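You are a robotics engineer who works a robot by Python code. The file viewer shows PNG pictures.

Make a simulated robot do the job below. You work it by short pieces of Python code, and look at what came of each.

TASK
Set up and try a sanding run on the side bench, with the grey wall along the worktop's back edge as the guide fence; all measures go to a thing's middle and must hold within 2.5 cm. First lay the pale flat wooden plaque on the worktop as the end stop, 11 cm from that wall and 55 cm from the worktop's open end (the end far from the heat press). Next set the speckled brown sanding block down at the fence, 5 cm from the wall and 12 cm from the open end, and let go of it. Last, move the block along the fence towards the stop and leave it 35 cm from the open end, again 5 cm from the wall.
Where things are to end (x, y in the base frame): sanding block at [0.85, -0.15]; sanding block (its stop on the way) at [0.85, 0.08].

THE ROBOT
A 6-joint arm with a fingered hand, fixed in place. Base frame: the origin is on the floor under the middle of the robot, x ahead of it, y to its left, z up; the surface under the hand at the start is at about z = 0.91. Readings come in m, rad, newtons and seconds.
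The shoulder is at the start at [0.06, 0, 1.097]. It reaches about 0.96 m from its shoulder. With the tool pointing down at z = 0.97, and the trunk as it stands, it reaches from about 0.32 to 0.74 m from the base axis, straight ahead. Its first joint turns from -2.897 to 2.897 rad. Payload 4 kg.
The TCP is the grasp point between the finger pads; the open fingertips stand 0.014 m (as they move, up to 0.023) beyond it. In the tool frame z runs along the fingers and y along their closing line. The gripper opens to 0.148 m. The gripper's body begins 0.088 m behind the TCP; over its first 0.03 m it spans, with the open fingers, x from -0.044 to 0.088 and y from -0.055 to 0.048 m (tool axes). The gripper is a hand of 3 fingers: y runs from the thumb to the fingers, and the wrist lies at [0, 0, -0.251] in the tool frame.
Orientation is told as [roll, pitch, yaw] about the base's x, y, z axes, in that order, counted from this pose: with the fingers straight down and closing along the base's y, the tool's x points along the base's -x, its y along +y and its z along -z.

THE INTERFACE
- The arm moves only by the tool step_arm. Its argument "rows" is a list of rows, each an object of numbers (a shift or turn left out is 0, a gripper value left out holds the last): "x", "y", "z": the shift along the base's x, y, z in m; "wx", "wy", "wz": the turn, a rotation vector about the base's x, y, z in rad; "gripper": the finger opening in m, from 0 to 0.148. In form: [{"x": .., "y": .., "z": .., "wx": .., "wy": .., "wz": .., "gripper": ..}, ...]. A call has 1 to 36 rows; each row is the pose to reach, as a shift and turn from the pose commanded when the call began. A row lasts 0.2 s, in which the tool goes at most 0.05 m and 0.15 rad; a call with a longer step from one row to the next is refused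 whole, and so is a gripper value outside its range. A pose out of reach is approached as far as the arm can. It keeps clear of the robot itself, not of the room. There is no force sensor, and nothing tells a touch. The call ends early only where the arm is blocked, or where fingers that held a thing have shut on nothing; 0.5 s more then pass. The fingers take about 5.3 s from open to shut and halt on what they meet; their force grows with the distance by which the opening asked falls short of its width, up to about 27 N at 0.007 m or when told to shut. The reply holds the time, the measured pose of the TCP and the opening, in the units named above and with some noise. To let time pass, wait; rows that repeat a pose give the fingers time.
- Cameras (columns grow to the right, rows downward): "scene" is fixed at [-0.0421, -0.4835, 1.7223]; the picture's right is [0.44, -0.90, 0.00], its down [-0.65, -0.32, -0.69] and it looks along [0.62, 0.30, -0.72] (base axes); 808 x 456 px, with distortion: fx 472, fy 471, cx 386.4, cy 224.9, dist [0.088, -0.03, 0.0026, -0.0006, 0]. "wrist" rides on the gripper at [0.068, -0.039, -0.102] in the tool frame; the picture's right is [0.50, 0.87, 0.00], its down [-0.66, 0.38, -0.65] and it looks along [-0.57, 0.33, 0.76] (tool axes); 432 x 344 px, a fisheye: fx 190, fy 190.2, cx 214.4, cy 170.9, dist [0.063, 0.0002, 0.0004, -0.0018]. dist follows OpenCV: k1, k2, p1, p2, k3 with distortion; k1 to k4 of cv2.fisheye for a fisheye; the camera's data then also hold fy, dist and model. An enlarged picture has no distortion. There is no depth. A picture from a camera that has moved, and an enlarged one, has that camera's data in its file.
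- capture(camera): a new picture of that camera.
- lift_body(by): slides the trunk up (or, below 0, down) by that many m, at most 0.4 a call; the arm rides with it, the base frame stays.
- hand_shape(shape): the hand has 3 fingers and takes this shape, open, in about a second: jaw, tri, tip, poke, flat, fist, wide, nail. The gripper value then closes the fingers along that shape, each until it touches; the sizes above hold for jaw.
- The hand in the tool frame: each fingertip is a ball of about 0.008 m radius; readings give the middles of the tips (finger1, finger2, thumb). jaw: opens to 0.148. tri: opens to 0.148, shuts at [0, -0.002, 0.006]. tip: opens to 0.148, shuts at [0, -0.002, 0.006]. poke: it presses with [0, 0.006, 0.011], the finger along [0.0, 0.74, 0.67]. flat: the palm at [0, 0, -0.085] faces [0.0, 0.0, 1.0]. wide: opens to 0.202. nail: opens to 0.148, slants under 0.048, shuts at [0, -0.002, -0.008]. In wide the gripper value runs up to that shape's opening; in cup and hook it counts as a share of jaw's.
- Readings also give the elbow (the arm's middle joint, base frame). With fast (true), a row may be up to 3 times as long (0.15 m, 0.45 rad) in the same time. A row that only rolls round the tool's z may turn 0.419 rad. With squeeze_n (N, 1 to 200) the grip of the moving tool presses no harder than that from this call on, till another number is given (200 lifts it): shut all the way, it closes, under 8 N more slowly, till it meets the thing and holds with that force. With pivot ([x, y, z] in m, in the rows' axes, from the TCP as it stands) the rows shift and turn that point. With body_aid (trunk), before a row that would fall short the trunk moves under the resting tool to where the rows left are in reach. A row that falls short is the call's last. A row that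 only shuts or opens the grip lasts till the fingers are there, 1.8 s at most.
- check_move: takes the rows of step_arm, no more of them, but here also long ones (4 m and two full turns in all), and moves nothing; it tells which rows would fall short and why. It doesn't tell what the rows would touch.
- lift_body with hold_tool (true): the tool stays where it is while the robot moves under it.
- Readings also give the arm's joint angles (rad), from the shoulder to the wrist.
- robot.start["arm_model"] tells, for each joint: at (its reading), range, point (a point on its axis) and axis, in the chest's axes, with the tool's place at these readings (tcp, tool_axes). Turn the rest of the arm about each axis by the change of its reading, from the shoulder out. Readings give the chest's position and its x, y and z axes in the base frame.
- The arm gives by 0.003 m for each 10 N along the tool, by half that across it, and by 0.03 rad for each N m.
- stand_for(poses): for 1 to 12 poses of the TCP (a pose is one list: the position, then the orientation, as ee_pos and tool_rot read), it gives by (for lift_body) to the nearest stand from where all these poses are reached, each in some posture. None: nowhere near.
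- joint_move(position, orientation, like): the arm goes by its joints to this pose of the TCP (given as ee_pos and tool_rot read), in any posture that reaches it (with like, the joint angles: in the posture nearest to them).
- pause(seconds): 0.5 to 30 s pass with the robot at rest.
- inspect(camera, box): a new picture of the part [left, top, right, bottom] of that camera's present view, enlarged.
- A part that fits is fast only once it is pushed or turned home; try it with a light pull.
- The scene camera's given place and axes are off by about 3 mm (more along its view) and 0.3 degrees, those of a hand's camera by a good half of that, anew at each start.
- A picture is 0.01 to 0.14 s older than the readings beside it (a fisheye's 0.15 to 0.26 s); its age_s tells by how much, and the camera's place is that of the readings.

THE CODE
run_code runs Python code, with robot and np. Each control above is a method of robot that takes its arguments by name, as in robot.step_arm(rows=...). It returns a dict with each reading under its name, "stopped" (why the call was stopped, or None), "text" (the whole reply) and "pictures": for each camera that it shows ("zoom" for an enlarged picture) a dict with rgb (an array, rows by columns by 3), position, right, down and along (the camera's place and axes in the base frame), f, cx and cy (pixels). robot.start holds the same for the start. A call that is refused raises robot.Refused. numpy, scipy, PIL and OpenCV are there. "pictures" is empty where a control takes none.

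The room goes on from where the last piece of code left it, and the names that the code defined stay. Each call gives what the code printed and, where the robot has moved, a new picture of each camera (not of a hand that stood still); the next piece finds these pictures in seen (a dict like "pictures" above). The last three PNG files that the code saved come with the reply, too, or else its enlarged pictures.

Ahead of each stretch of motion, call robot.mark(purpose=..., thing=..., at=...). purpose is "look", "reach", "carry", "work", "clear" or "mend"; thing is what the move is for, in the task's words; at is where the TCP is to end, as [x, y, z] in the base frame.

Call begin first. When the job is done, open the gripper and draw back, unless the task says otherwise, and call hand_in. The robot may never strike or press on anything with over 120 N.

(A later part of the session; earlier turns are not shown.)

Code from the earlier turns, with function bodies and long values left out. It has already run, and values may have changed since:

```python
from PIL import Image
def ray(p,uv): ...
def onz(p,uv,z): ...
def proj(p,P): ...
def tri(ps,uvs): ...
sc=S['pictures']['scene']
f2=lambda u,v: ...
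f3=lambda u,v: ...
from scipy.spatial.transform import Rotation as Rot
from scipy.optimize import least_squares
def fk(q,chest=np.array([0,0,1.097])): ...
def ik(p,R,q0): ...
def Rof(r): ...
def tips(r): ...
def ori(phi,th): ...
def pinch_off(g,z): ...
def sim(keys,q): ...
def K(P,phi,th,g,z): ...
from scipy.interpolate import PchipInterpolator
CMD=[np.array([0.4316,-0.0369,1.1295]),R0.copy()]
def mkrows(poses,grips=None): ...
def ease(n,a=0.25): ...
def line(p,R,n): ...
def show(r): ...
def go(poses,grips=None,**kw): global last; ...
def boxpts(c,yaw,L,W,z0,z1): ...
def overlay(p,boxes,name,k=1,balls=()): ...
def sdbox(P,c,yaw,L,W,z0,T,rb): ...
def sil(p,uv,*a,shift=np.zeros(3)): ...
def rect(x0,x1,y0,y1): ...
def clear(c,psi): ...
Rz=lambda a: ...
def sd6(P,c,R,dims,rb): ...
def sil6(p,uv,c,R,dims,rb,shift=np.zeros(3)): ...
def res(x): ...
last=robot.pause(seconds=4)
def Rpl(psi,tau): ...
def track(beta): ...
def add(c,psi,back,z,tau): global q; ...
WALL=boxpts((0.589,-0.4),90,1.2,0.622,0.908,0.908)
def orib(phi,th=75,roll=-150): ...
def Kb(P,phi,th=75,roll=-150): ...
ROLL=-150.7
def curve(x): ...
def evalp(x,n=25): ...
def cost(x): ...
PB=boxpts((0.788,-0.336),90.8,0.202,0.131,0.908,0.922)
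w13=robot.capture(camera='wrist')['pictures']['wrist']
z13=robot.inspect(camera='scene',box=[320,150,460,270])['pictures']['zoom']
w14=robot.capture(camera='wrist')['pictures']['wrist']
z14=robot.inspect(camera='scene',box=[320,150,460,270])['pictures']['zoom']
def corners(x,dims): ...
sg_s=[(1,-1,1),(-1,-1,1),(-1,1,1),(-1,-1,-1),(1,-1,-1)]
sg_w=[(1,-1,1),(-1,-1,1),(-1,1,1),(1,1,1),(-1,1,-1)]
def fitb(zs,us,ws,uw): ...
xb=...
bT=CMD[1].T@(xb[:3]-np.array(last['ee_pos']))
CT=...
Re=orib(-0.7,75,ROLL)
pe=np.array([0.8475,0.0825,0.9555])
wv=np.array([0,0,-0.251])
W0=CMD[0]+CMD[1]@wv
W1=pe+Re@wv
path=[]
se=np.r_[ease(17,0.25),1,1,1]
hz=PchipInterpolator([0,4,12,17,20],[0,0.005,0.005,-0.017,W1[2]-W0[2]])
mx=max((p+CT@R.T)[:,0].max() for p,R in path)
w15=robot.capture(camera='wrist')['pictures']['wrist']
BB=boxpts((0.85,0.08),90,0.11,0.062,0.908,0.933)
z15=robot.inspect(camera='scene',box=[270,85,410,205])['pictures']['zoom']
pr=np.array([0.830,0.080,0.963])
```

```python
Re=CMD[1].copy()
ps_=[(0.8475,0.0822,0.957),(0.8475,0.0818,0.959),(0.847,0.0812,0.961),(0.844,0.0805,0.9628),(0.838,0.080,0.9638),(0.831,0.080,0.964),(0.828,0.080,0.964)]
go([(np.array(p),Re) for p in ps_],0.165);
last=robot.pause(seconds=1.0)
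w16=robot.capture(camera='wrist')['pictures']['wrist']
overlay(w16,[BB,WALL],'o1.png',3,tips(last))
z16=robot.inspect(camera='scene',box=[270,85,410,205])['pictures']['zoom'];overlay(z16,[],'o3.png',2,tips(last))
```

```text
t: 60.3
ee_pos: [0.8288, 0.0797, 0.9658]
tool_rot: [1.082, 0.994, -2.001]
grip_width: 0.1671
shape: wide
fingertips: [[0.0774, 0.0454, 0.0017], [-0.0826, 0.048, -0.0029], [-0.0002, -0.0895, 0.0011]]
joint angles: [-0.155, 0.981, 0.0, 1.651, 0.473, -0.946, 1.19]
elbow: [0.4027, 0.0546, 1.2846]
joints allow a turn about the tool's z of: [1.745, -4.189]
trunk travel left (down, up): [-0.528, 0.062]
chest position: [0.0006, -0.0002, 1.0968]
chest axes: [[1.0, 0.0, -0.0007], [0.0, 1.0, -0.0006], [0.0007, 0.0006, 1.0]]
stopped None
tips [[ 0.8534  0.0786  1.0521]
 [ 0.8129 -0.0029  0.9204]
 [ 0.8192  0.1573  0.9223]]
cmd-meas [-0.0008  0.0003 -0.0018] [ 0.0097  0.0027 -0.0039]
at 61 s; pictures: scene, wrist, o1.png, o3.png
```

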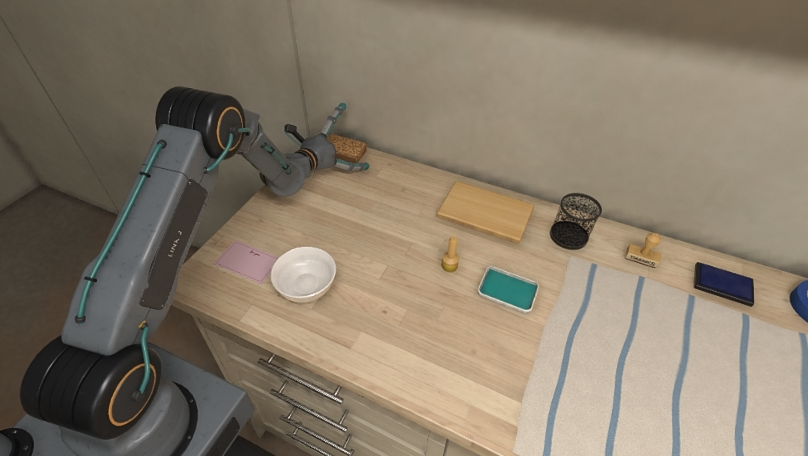

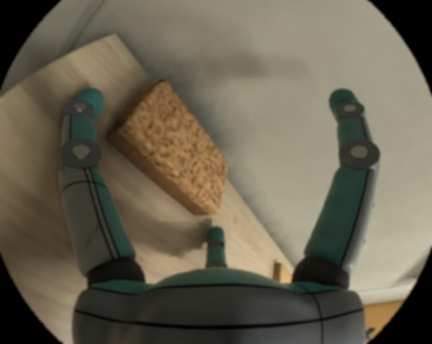

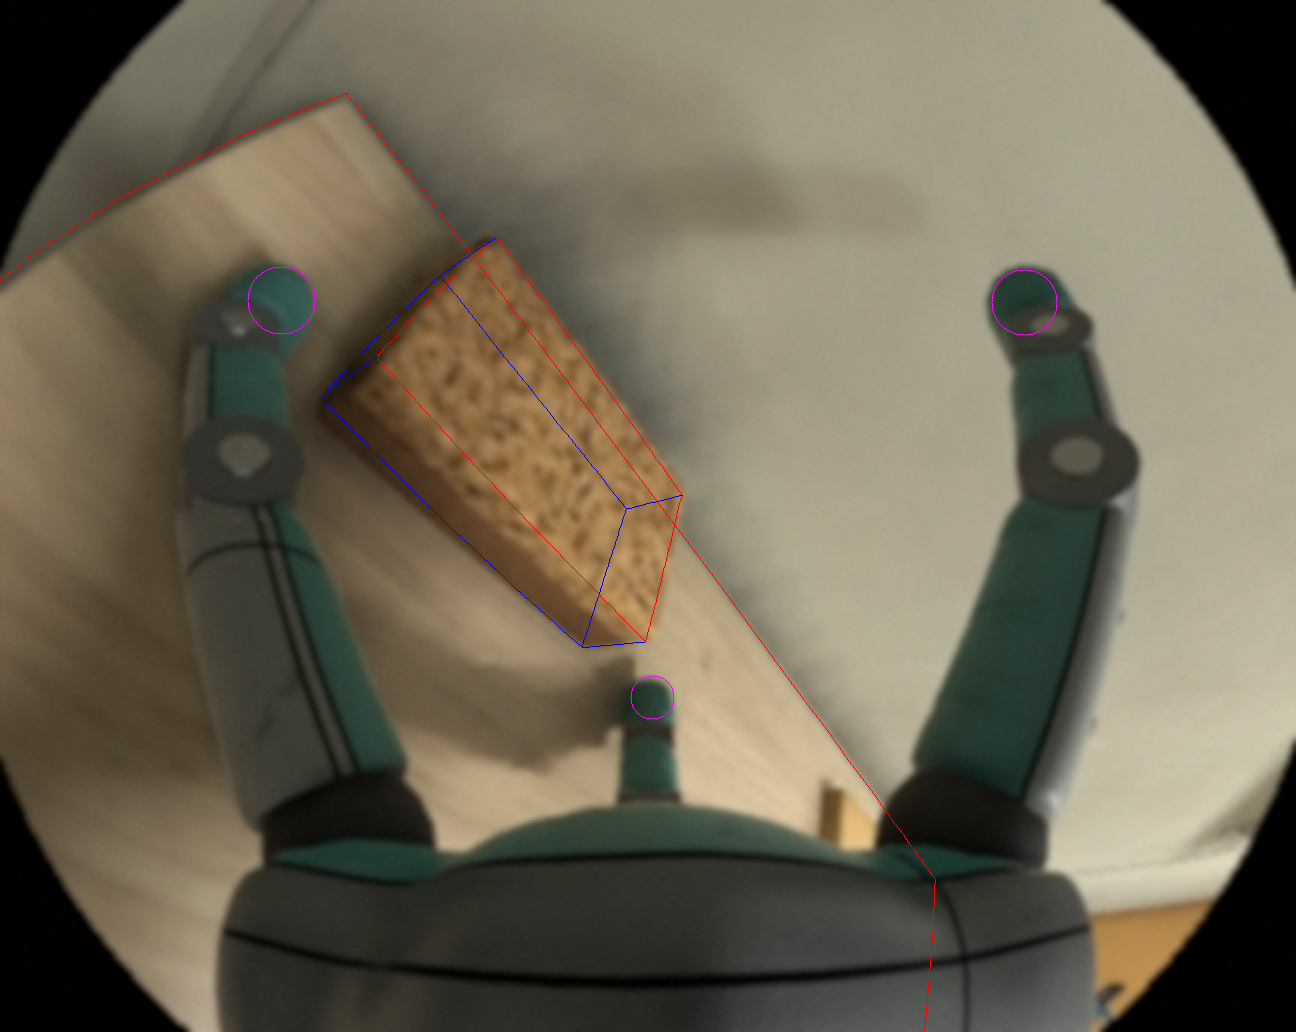

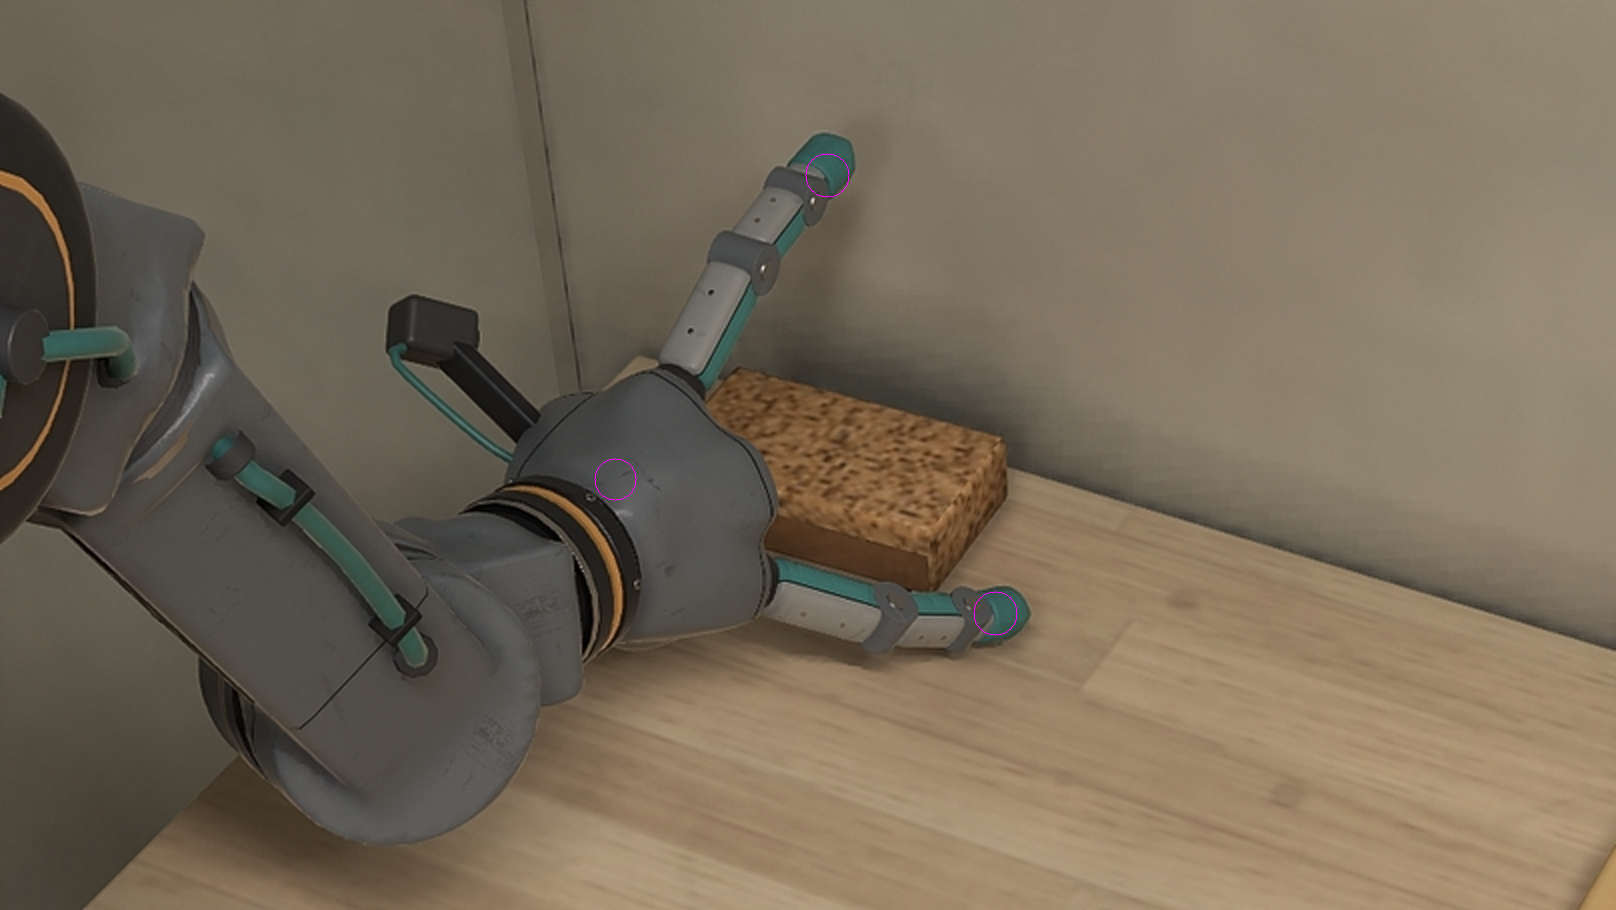

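```python
P=onz(z16,[f2(738,367),f2(1003,437),f2(930,528)],0.935);print('block (scene)',(P[0]+P[2])/2,'corner (scene) 0.9052 0.2003')
robot.pause(seconds=1.0)
pg=np.array([0.844,0.0815,0.9595])
robot.mark(purpose='reach',thing='speckled brown sanding block',at=pg.tolist())
path=line(pg,Re,5)
go(path+[path[-1]],[0.150]*5+[0.0],squeeze_n=10);
w17=robot.capture(camera='wrist')['pictures']['wrist']
overlay(w17,[BB,WALL],'o1.png',3,tips(last))
z17=robot.inspect(camera='scene',box=[270,85,410,205])['pictures']['zoom'];overlay(z17,[],'o3.png',2,tips(last))
```

```text
block (scene) [0.8566 0.0873 0.935 ] corner (scene) 0.9052 0.2003
t: 69.4
ee_pos: [0.8431, 0.082, 0.959]
tool_rot: [1.072, 1.0, -2.011]
grip_width: 0.0817
shape: wide
fingertips: [[0.0007, 0.0005, 0.0019], [-0.0601, 0.0386, 0.0051], [0.0001, -0.0669, 0.0052]]
joint angles: [-0.157, 1.014, 0.0, 1.581, 0.471, -0.902, 1.171]
elbow: [0.4083, 0.0547, 1.271]
joints allow a turn about the tool's z of: [1.745, -4.189]
trunk travel left (down, up): [-0.528, 0.062]
chest position: [0.0008, -0.0001, 1.0967]
chest axes: [[1.0, 0.0, -0.0009], [0.0, 1.0, -0.0006], [0.0009, 0.0006, 1.0]]
stopped None
tips [[0.8452 0.0819 0.9593]
 [0.8387 0.0189 0.9254]
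 [0.8403 0.1404 0.926 ]]
cmd-meas [ 0.0009 -0.0005  0.0005] [ 0.002   0.0003 -0.0023]
at 69 s; pictures: scene, wrist, o1.png, o3.png
```

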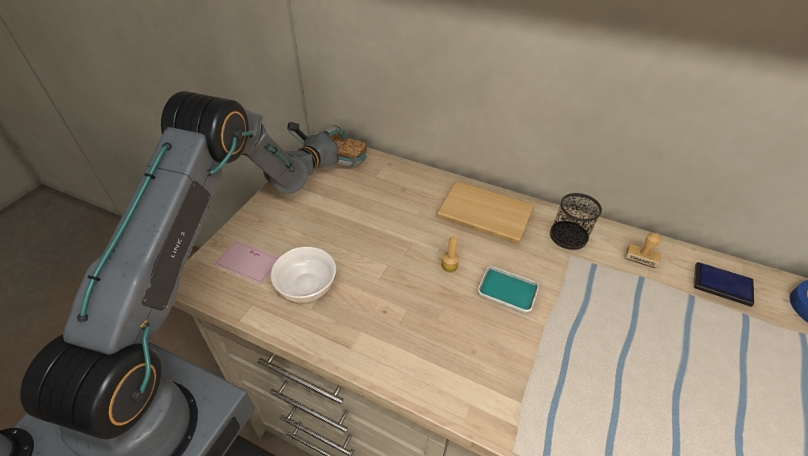

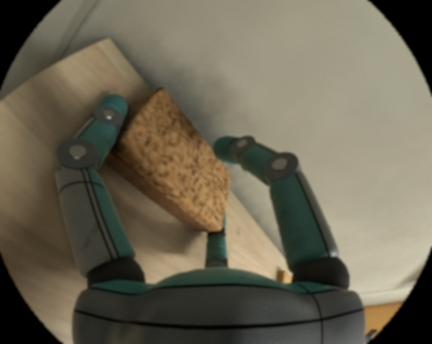

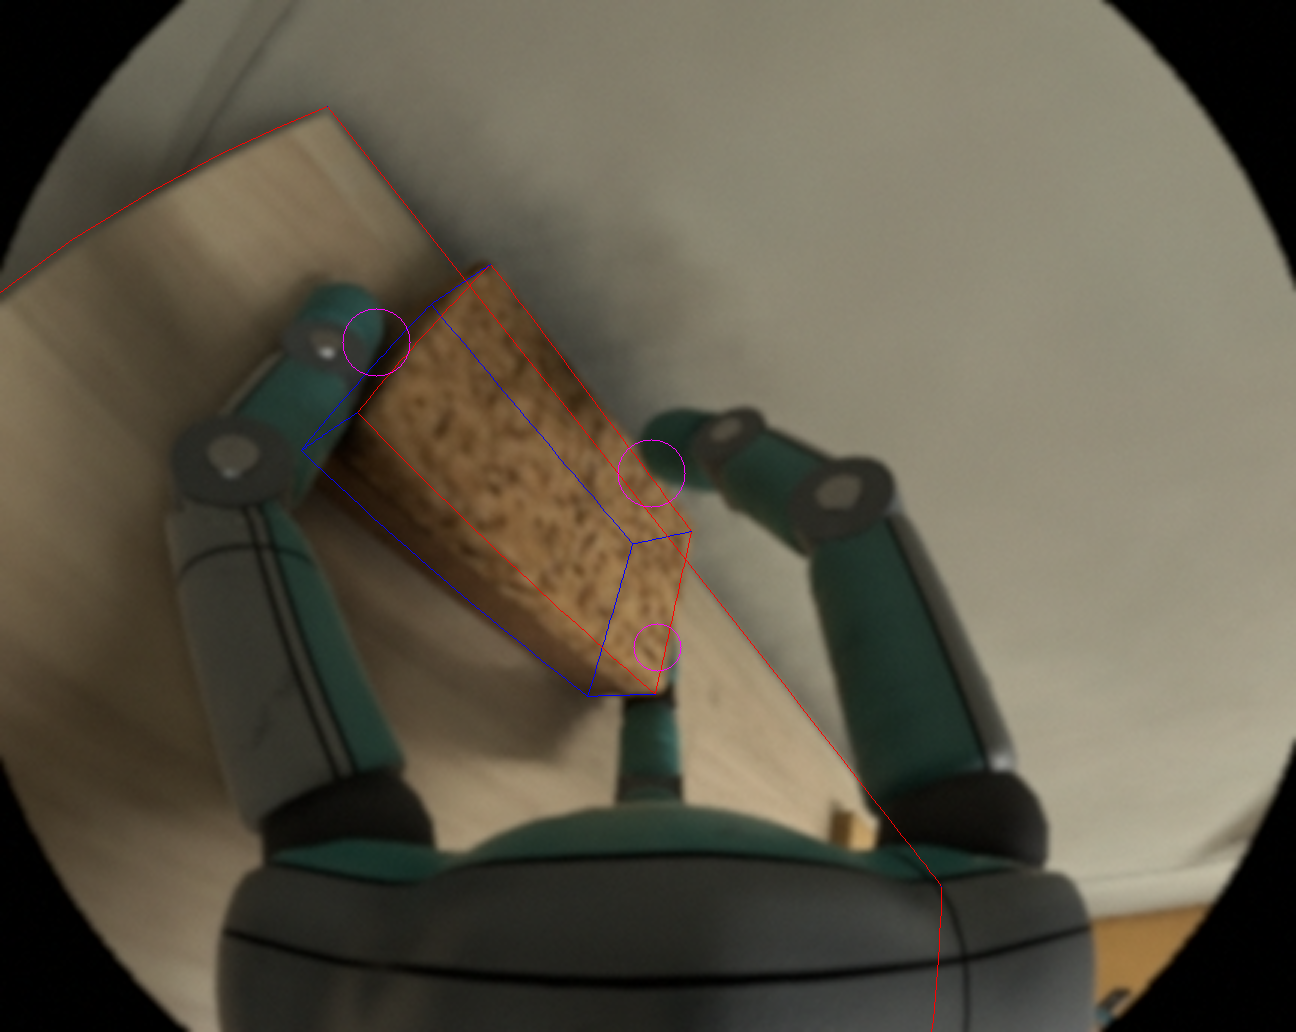

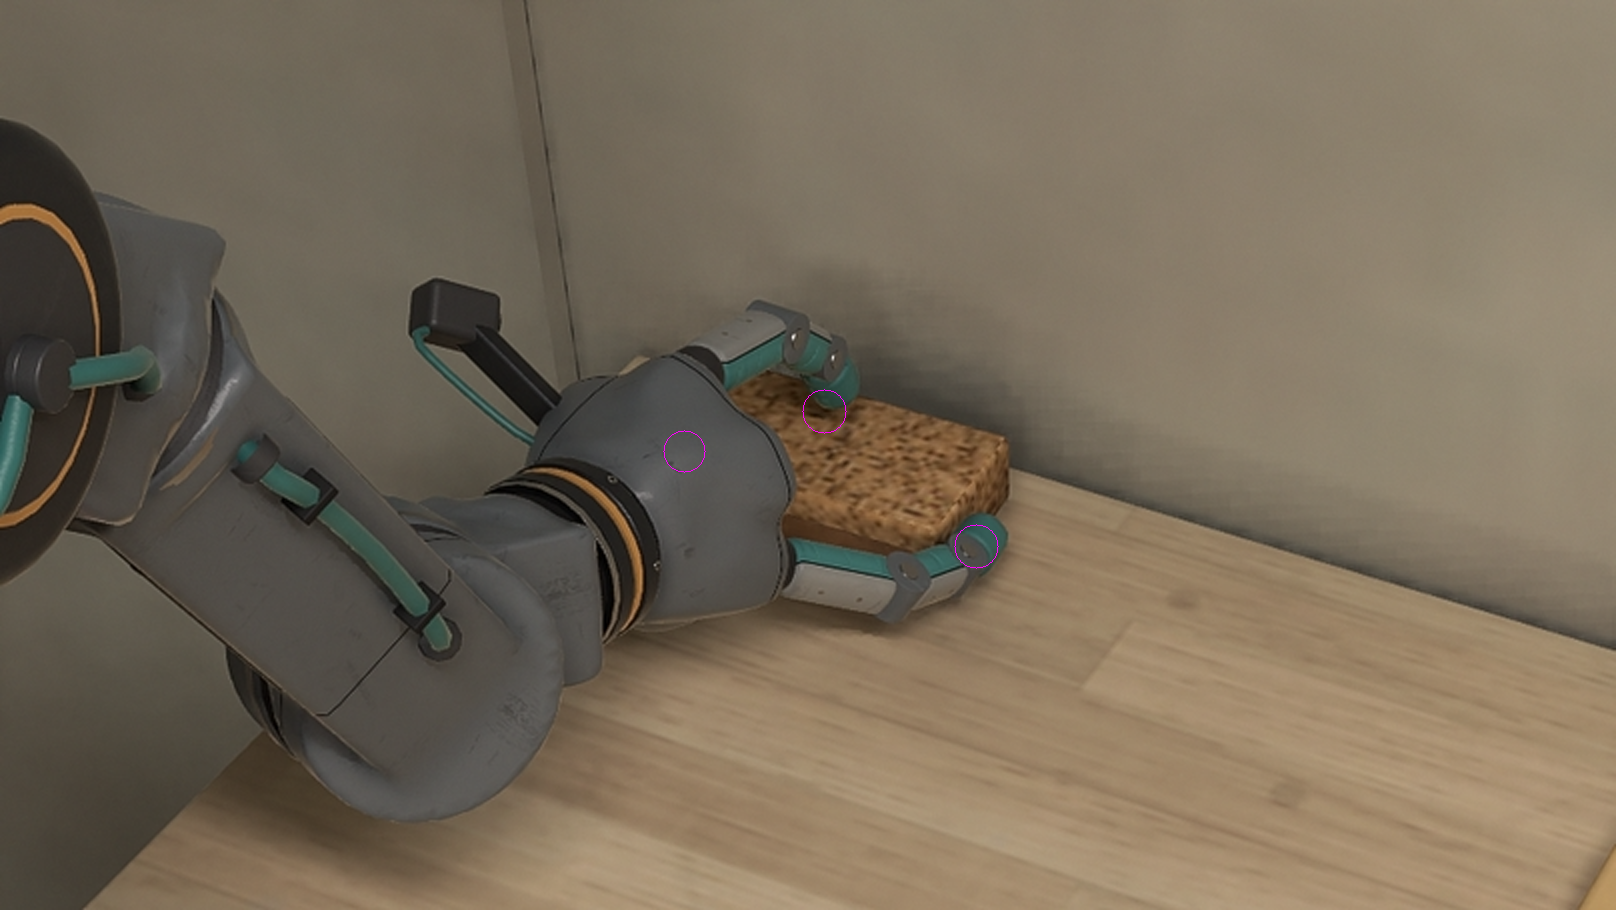

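```python
pf=np.array([0.844,-0.1485,0.956])
robot.mark(purpose='work',thing='speckled brown sanding block',at=pf.tolist())
path=line(pf,Re,16)
for i,(p,R) in enumerate(path): p[2]=max(0.956,0.9595-0.0012*(i+1))
go(path);
w18=robot.capture(camera='wrist')['pictures']['wrist']
BB=boxpts((0.85,-0.15),90,0.11,0.062,0.908,0.934)
overlay(w18,[BB,WALL,PB],'o1.png',3,tips(last))
z18=robot.inspect(camera='scene',box=[360,120,540,250])['pictures']['zoom'];overlay(z18,[],'o3.png',2,tips(last))
```

```text
t: 73.1
ee_pos: [0.8446, -0.1483, 0.9558]
tool_rot: [1.072, 0.998, -2.011]
grip_width: 0.0799
shape: wide
fingertips: [[-0.005, -0.0031, -0.0005], [-0.058, 0.04, 0.0051], [-0.0005, -0.0667, 0.0053]]
joint angles: [0.264, 1.042, 0.0, 1.518, -0.127, -0.878, 1.487]
elbow: [0.4046, -0.0929, 1.2645]
joints allow a turn about the tool's z of: [1.396, -4.363]
trunk travel left (down, up): [-0.528, 0.062]
chest position: [0.0007, -0.0007, 1.0967]
chest axes: [[1.0, 0.0, -0.0008], [0.0, 1.0, -0.0001], [0.0008, 0.0001, 1.0]]
stopped None
tips [[ 0.8426 -0.148   0.9503]
 [ 0.8409 -0.2117  0.9248]
 [ 0.8417 -0.0905  0.9223]]
cmd-meas [-0.0006 -0.0002  0.0002] [ 0.0038 -0.0005 -0.0023]
at 73 s; pictures: scene, wrist, o1.png, o3.png
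```

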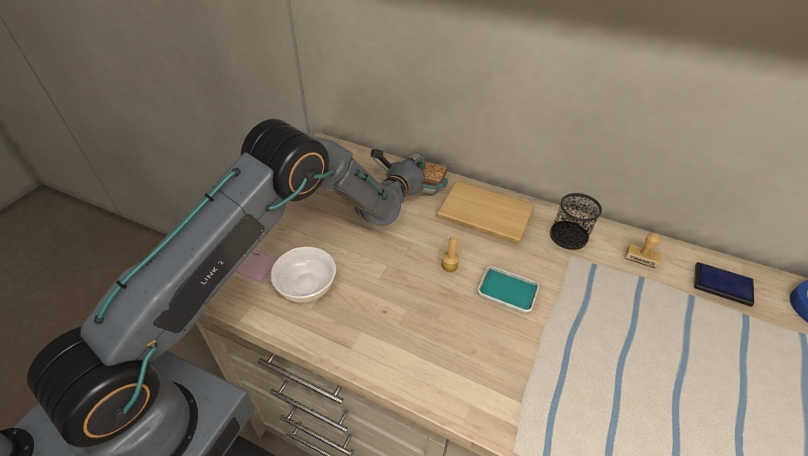

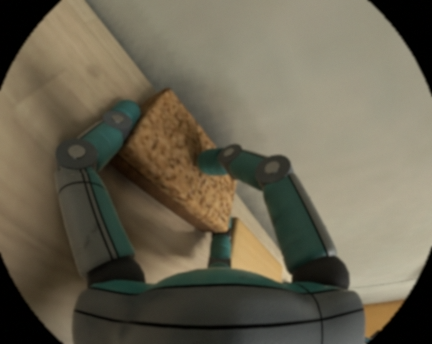

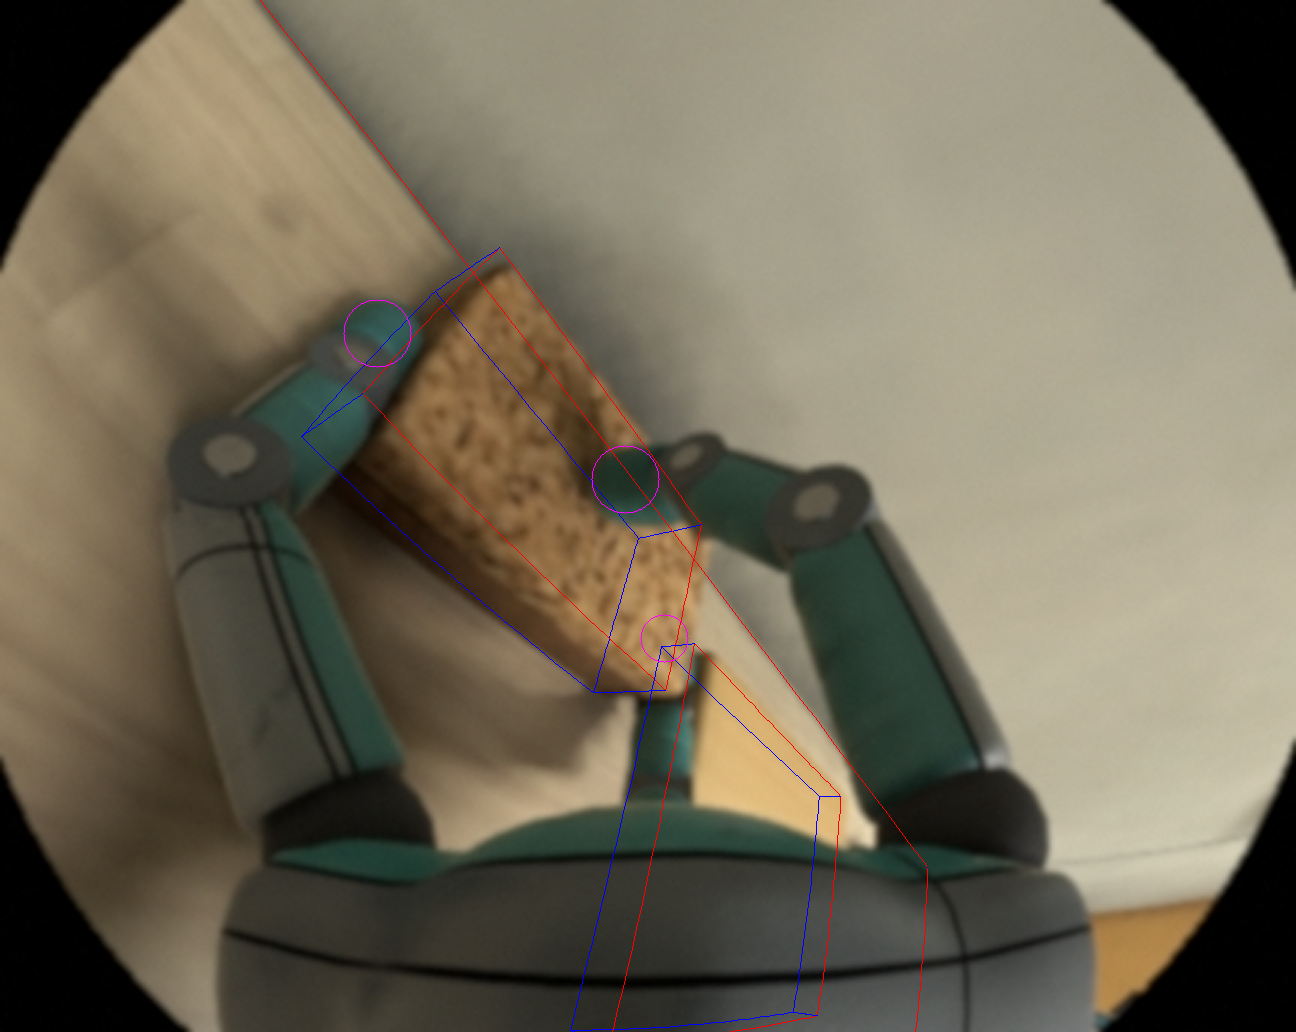

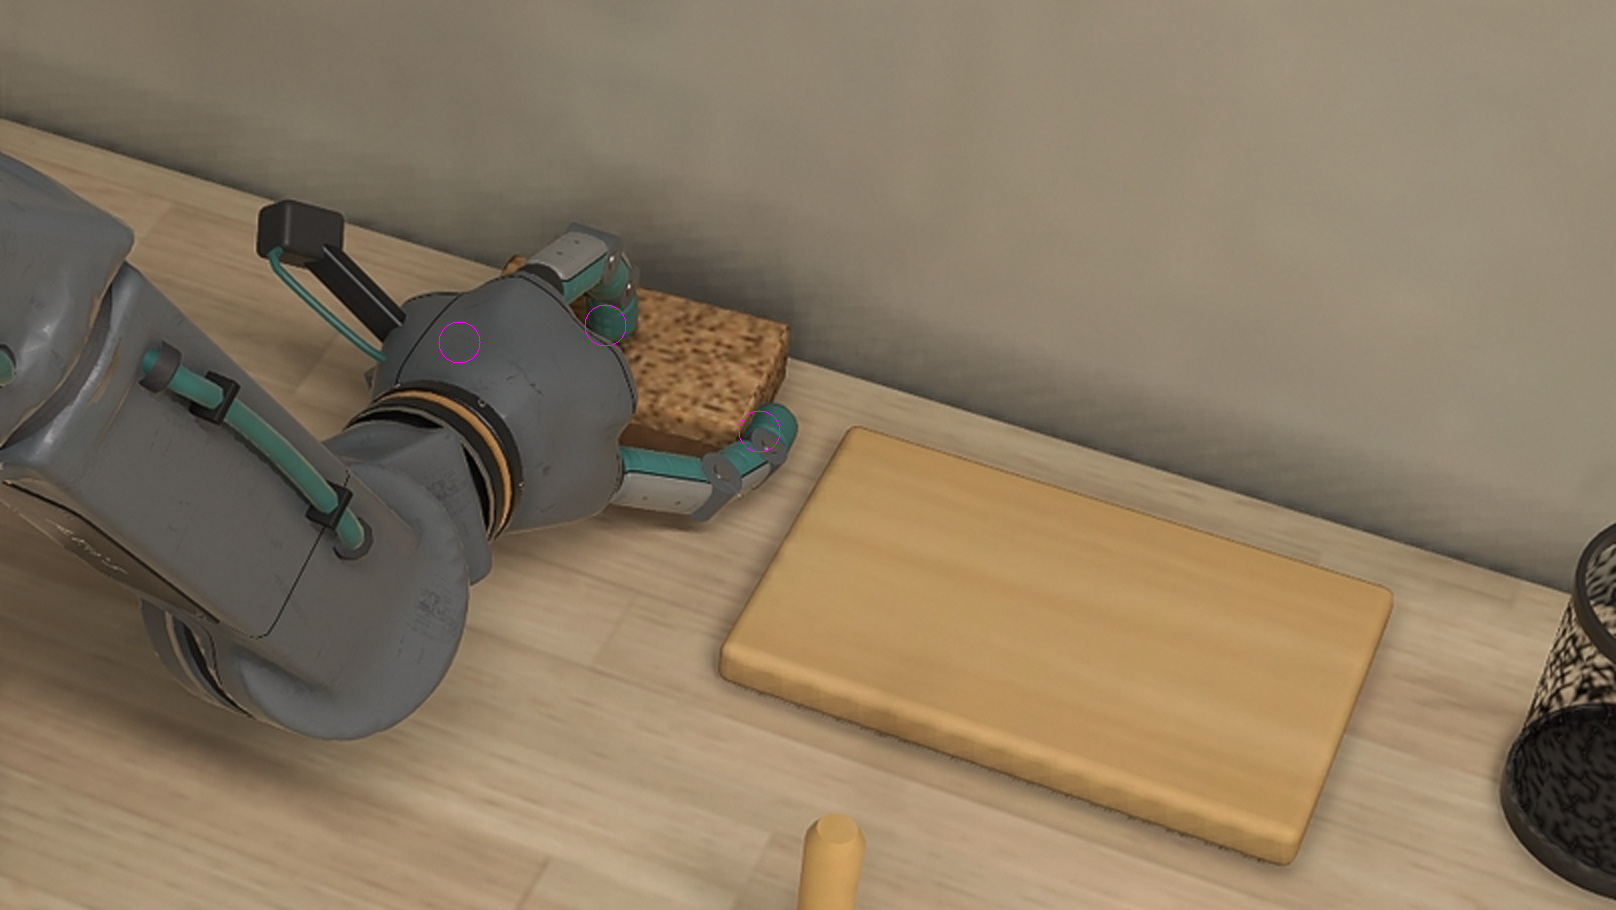

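```python
pz=np.array([0.70,-0.12,1.09])
robot.mark(purpose='clear',thing='speckled brown sanding block',at=pz.tolist())
ps_=[pf,(0.844,-0.1485,0.9575),(0.8435,-0.1485,0.959),(0.841,-0.1485,0.9605),(0.835,-0.1485,0.963),(0.826,-0.1485,0.969),(0.813,-0.148,0.980),(0.796,-0.146,0.996),(0.776,-0.142,1.015),(0.755,-0.136,1.036),(0.735,-0.130,1.056),(0.718,-0.125,1.072),(0.706,-0.122,1.084),pz]
go([(np.array(p),Re) for p in ps_],[0.138]+[0.150]*(len(ps_)-1));
w19=robot.capture(camera='wrist')['pictures']['wrist']
overlay(w19,[BB,WALL,boxpts((0.79,-0.35),90,0.202,0.131,0.908,0.922)],'o1.png',3)
z19=robot.inspect(camera='scene',box=[360,120,540,250])['pictures']['zoom'];overlay(z19,[],'o3.png',2)
s1=robot.capture(camera='scene')['pictures']['scene']
Image.fromarray(((s1['rgb'].astype(int)+sc['rgb'])//2).astype(np.uint8)).resize((1616,912),Image.LANCZOS).save('blend.png')
P=onz(z18,[f2(853,423),f2(1396,591),f2(1294,848),f2(715,652)],0.922);print('plaque (scene)',P.mean(0),'from wall',0.9058-P.mean(0)[0],'from end',0.2003-P.mean(0)[1])
```

```text
t: 78.1
ee_pos: [0.6998, -0.1205, 1.0908]
tool_rot: [1.075, 0.999, -2.01]
grip_width: 0.1491
shape: wide
fingertips: [[0.0719, 0.0419, 0.0055], [-0.0719, 0.0411, 0.0053], [-0.0002, -0.0826, 0.0046]]
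joint angles: [0.29, 0.541, 0.0, 2.11, -0.099, -0.986, 1.494]
elbow: [0.2837, -0.0663, 1.4137]
joints allow a turn about the tool's z of: [1.396, -4.363]
trunk travel left (down, up): [-0.528, 0.062]
chest position: [0.0003, -0.0007, 1.0967]
chest axes: [[1.0, 0.0, -0.0005], [0.0, 1.0, -0.0001], [0.0005, 0.0001, 1.0]]
stopped None
tips [[ 0.7265 -0.1219  1.1698]
 [ 0.6931 -0.1916  1.0485]
 [ 0.6946 -0.0486  1.0501]]
cmd-meas [ 0.0002  0.0005 -0.0008] [ 0.0036  0.0014 -0.0008]
plaque (scene) [ 0.7964 -0.34    0.922 ] from wall 0.1094370160838618 from end 0.5403246469886734
at 78 s; pictures: scene, wrist, o1.png, o3.png, blend.png
```

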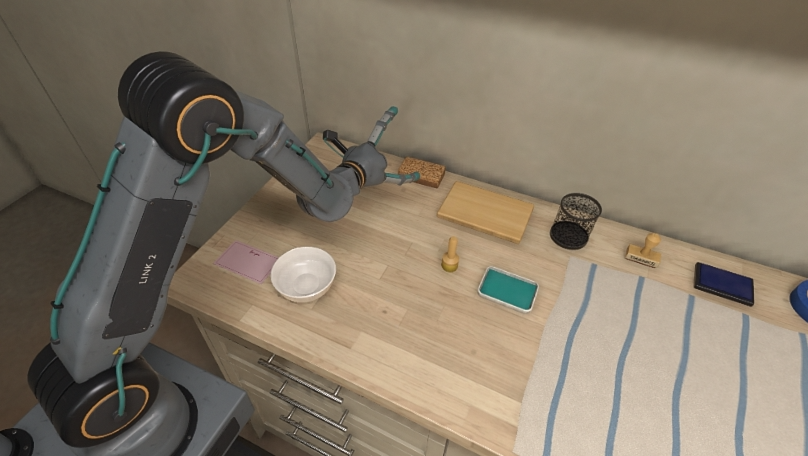

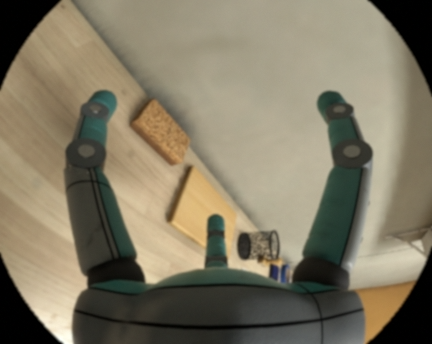

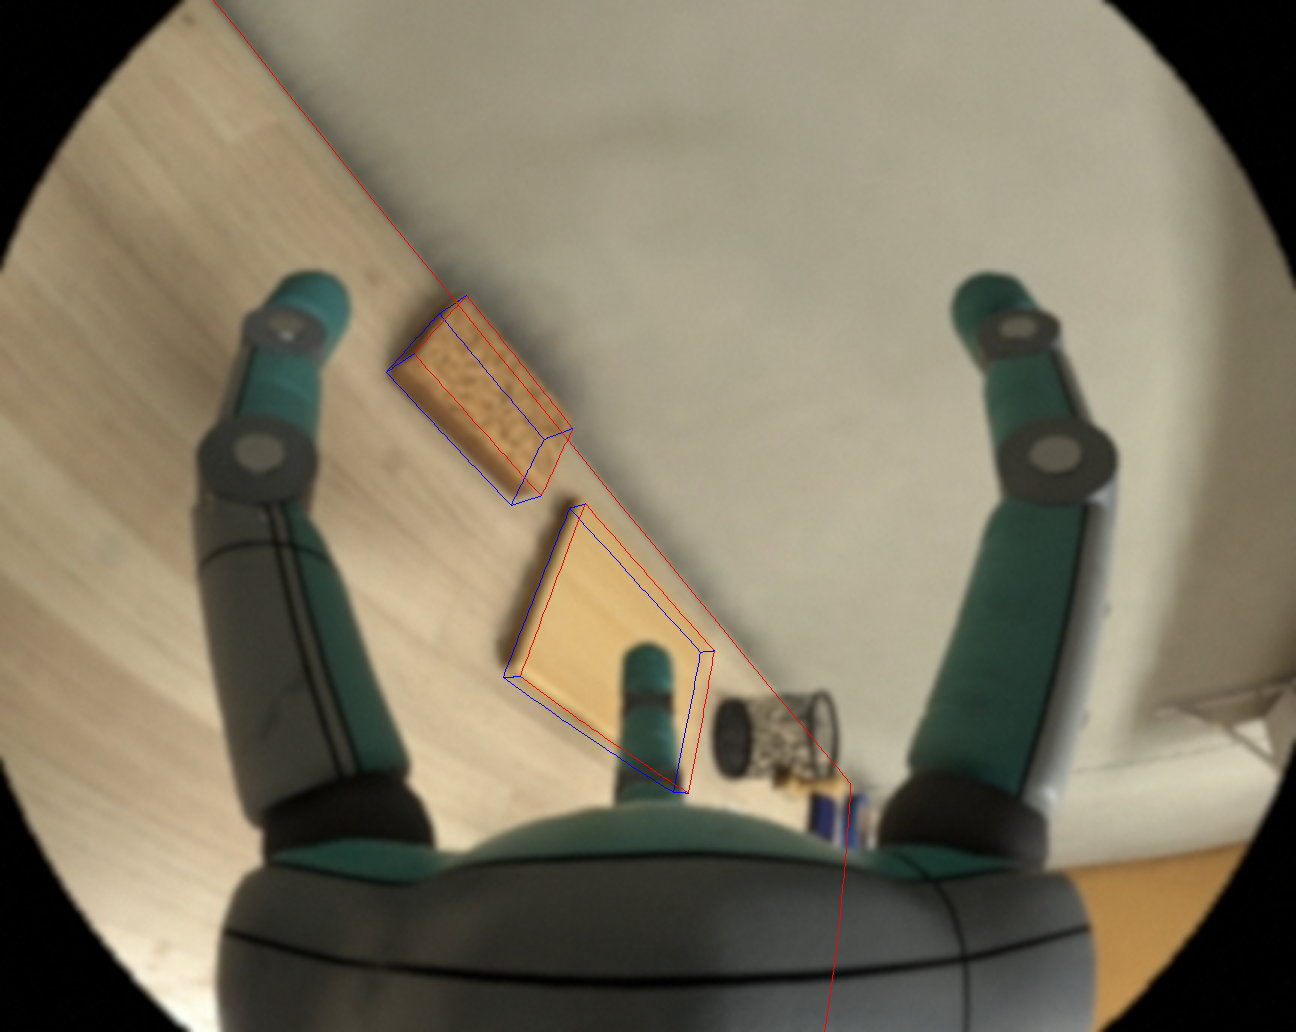

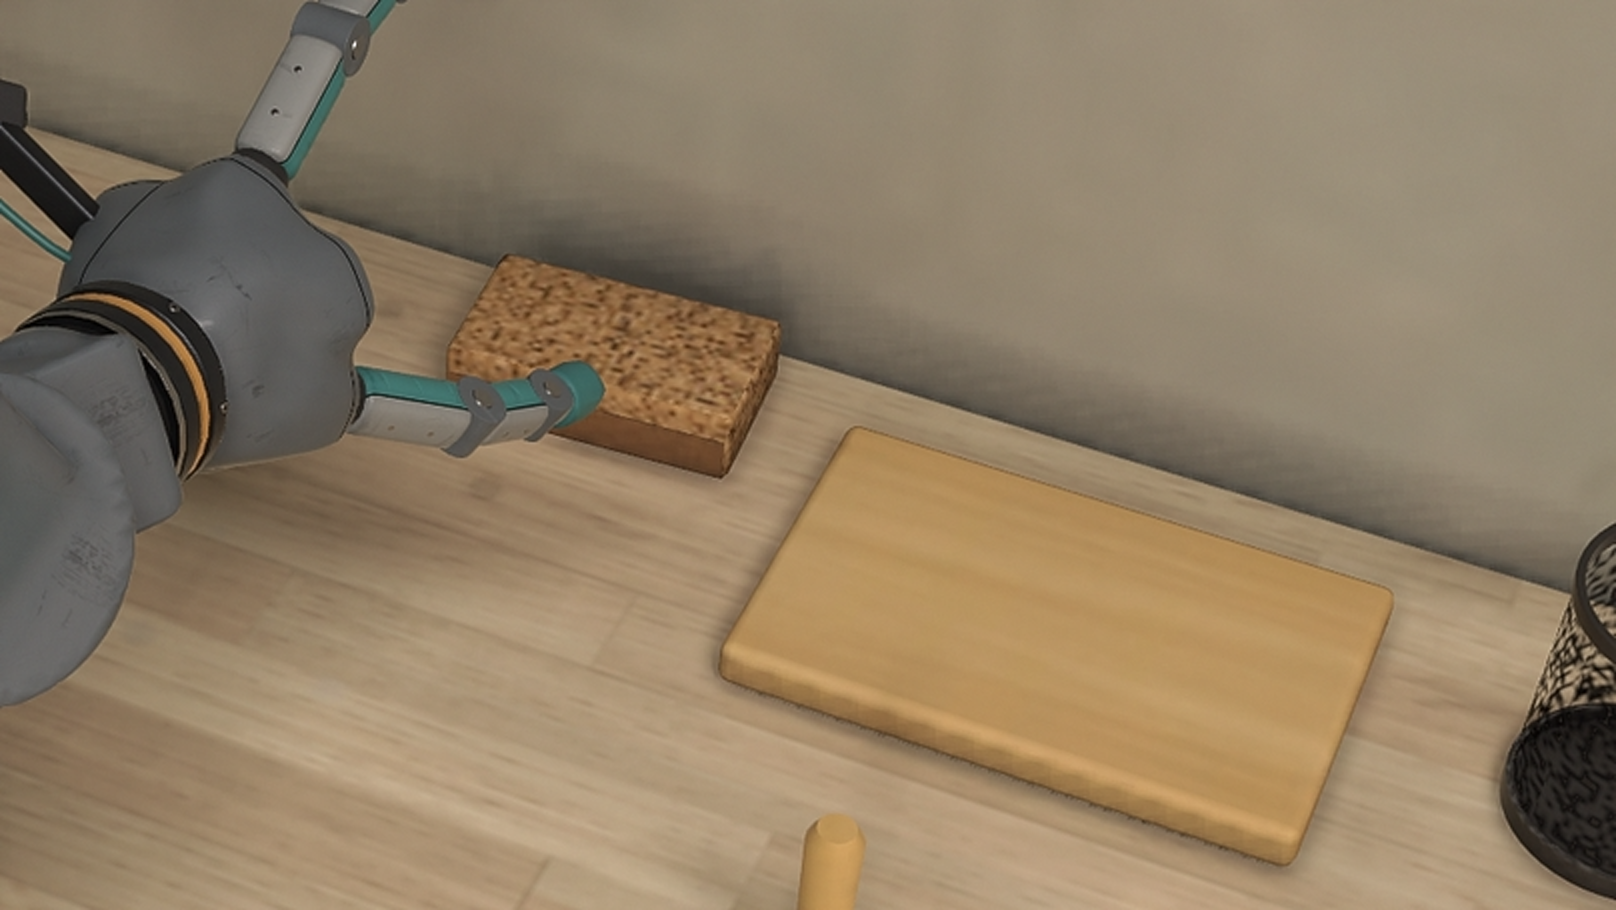

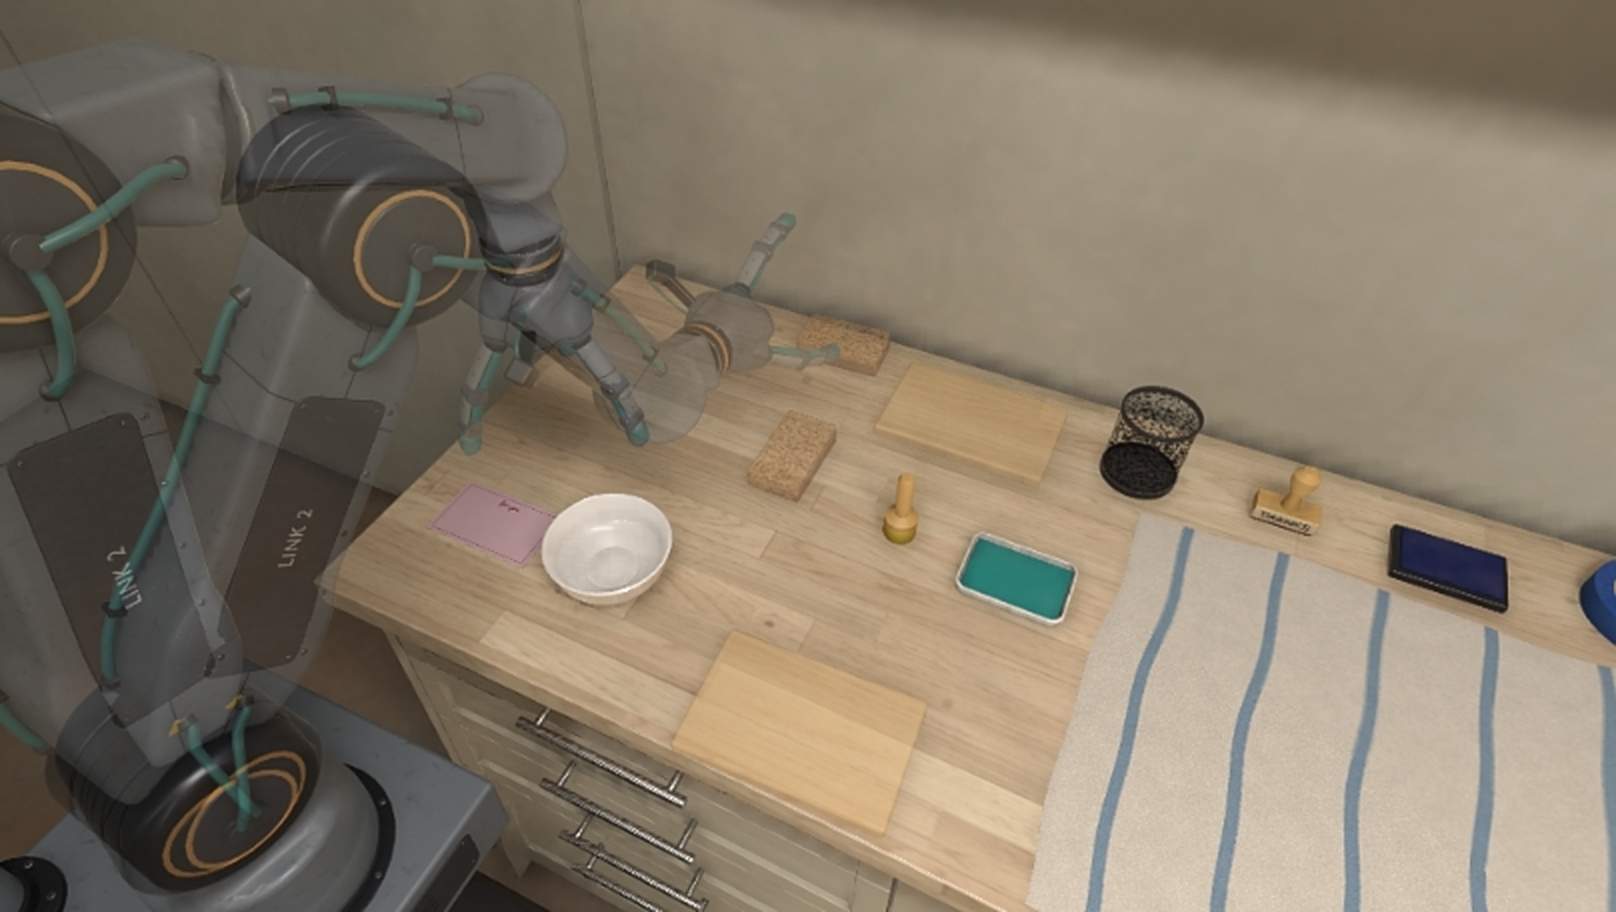

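```python
P=onz(z19,[f2(506,253),f2(780,322),f2(731,413),f2(449,342)],0.934).mean(0);print('block (scene)',P,'from wall',0.9058-P[0],'from end',0.2003-P[1])
```

```text
block (scene) [ 0.8597 -0.1459  0.934 ] from wall 0.046088040098580585 from end 0.3461824848323012
at 78 s; pictures: none, as the robot has not moved
```

Request:
hand_in()

```text
Handed in.
```

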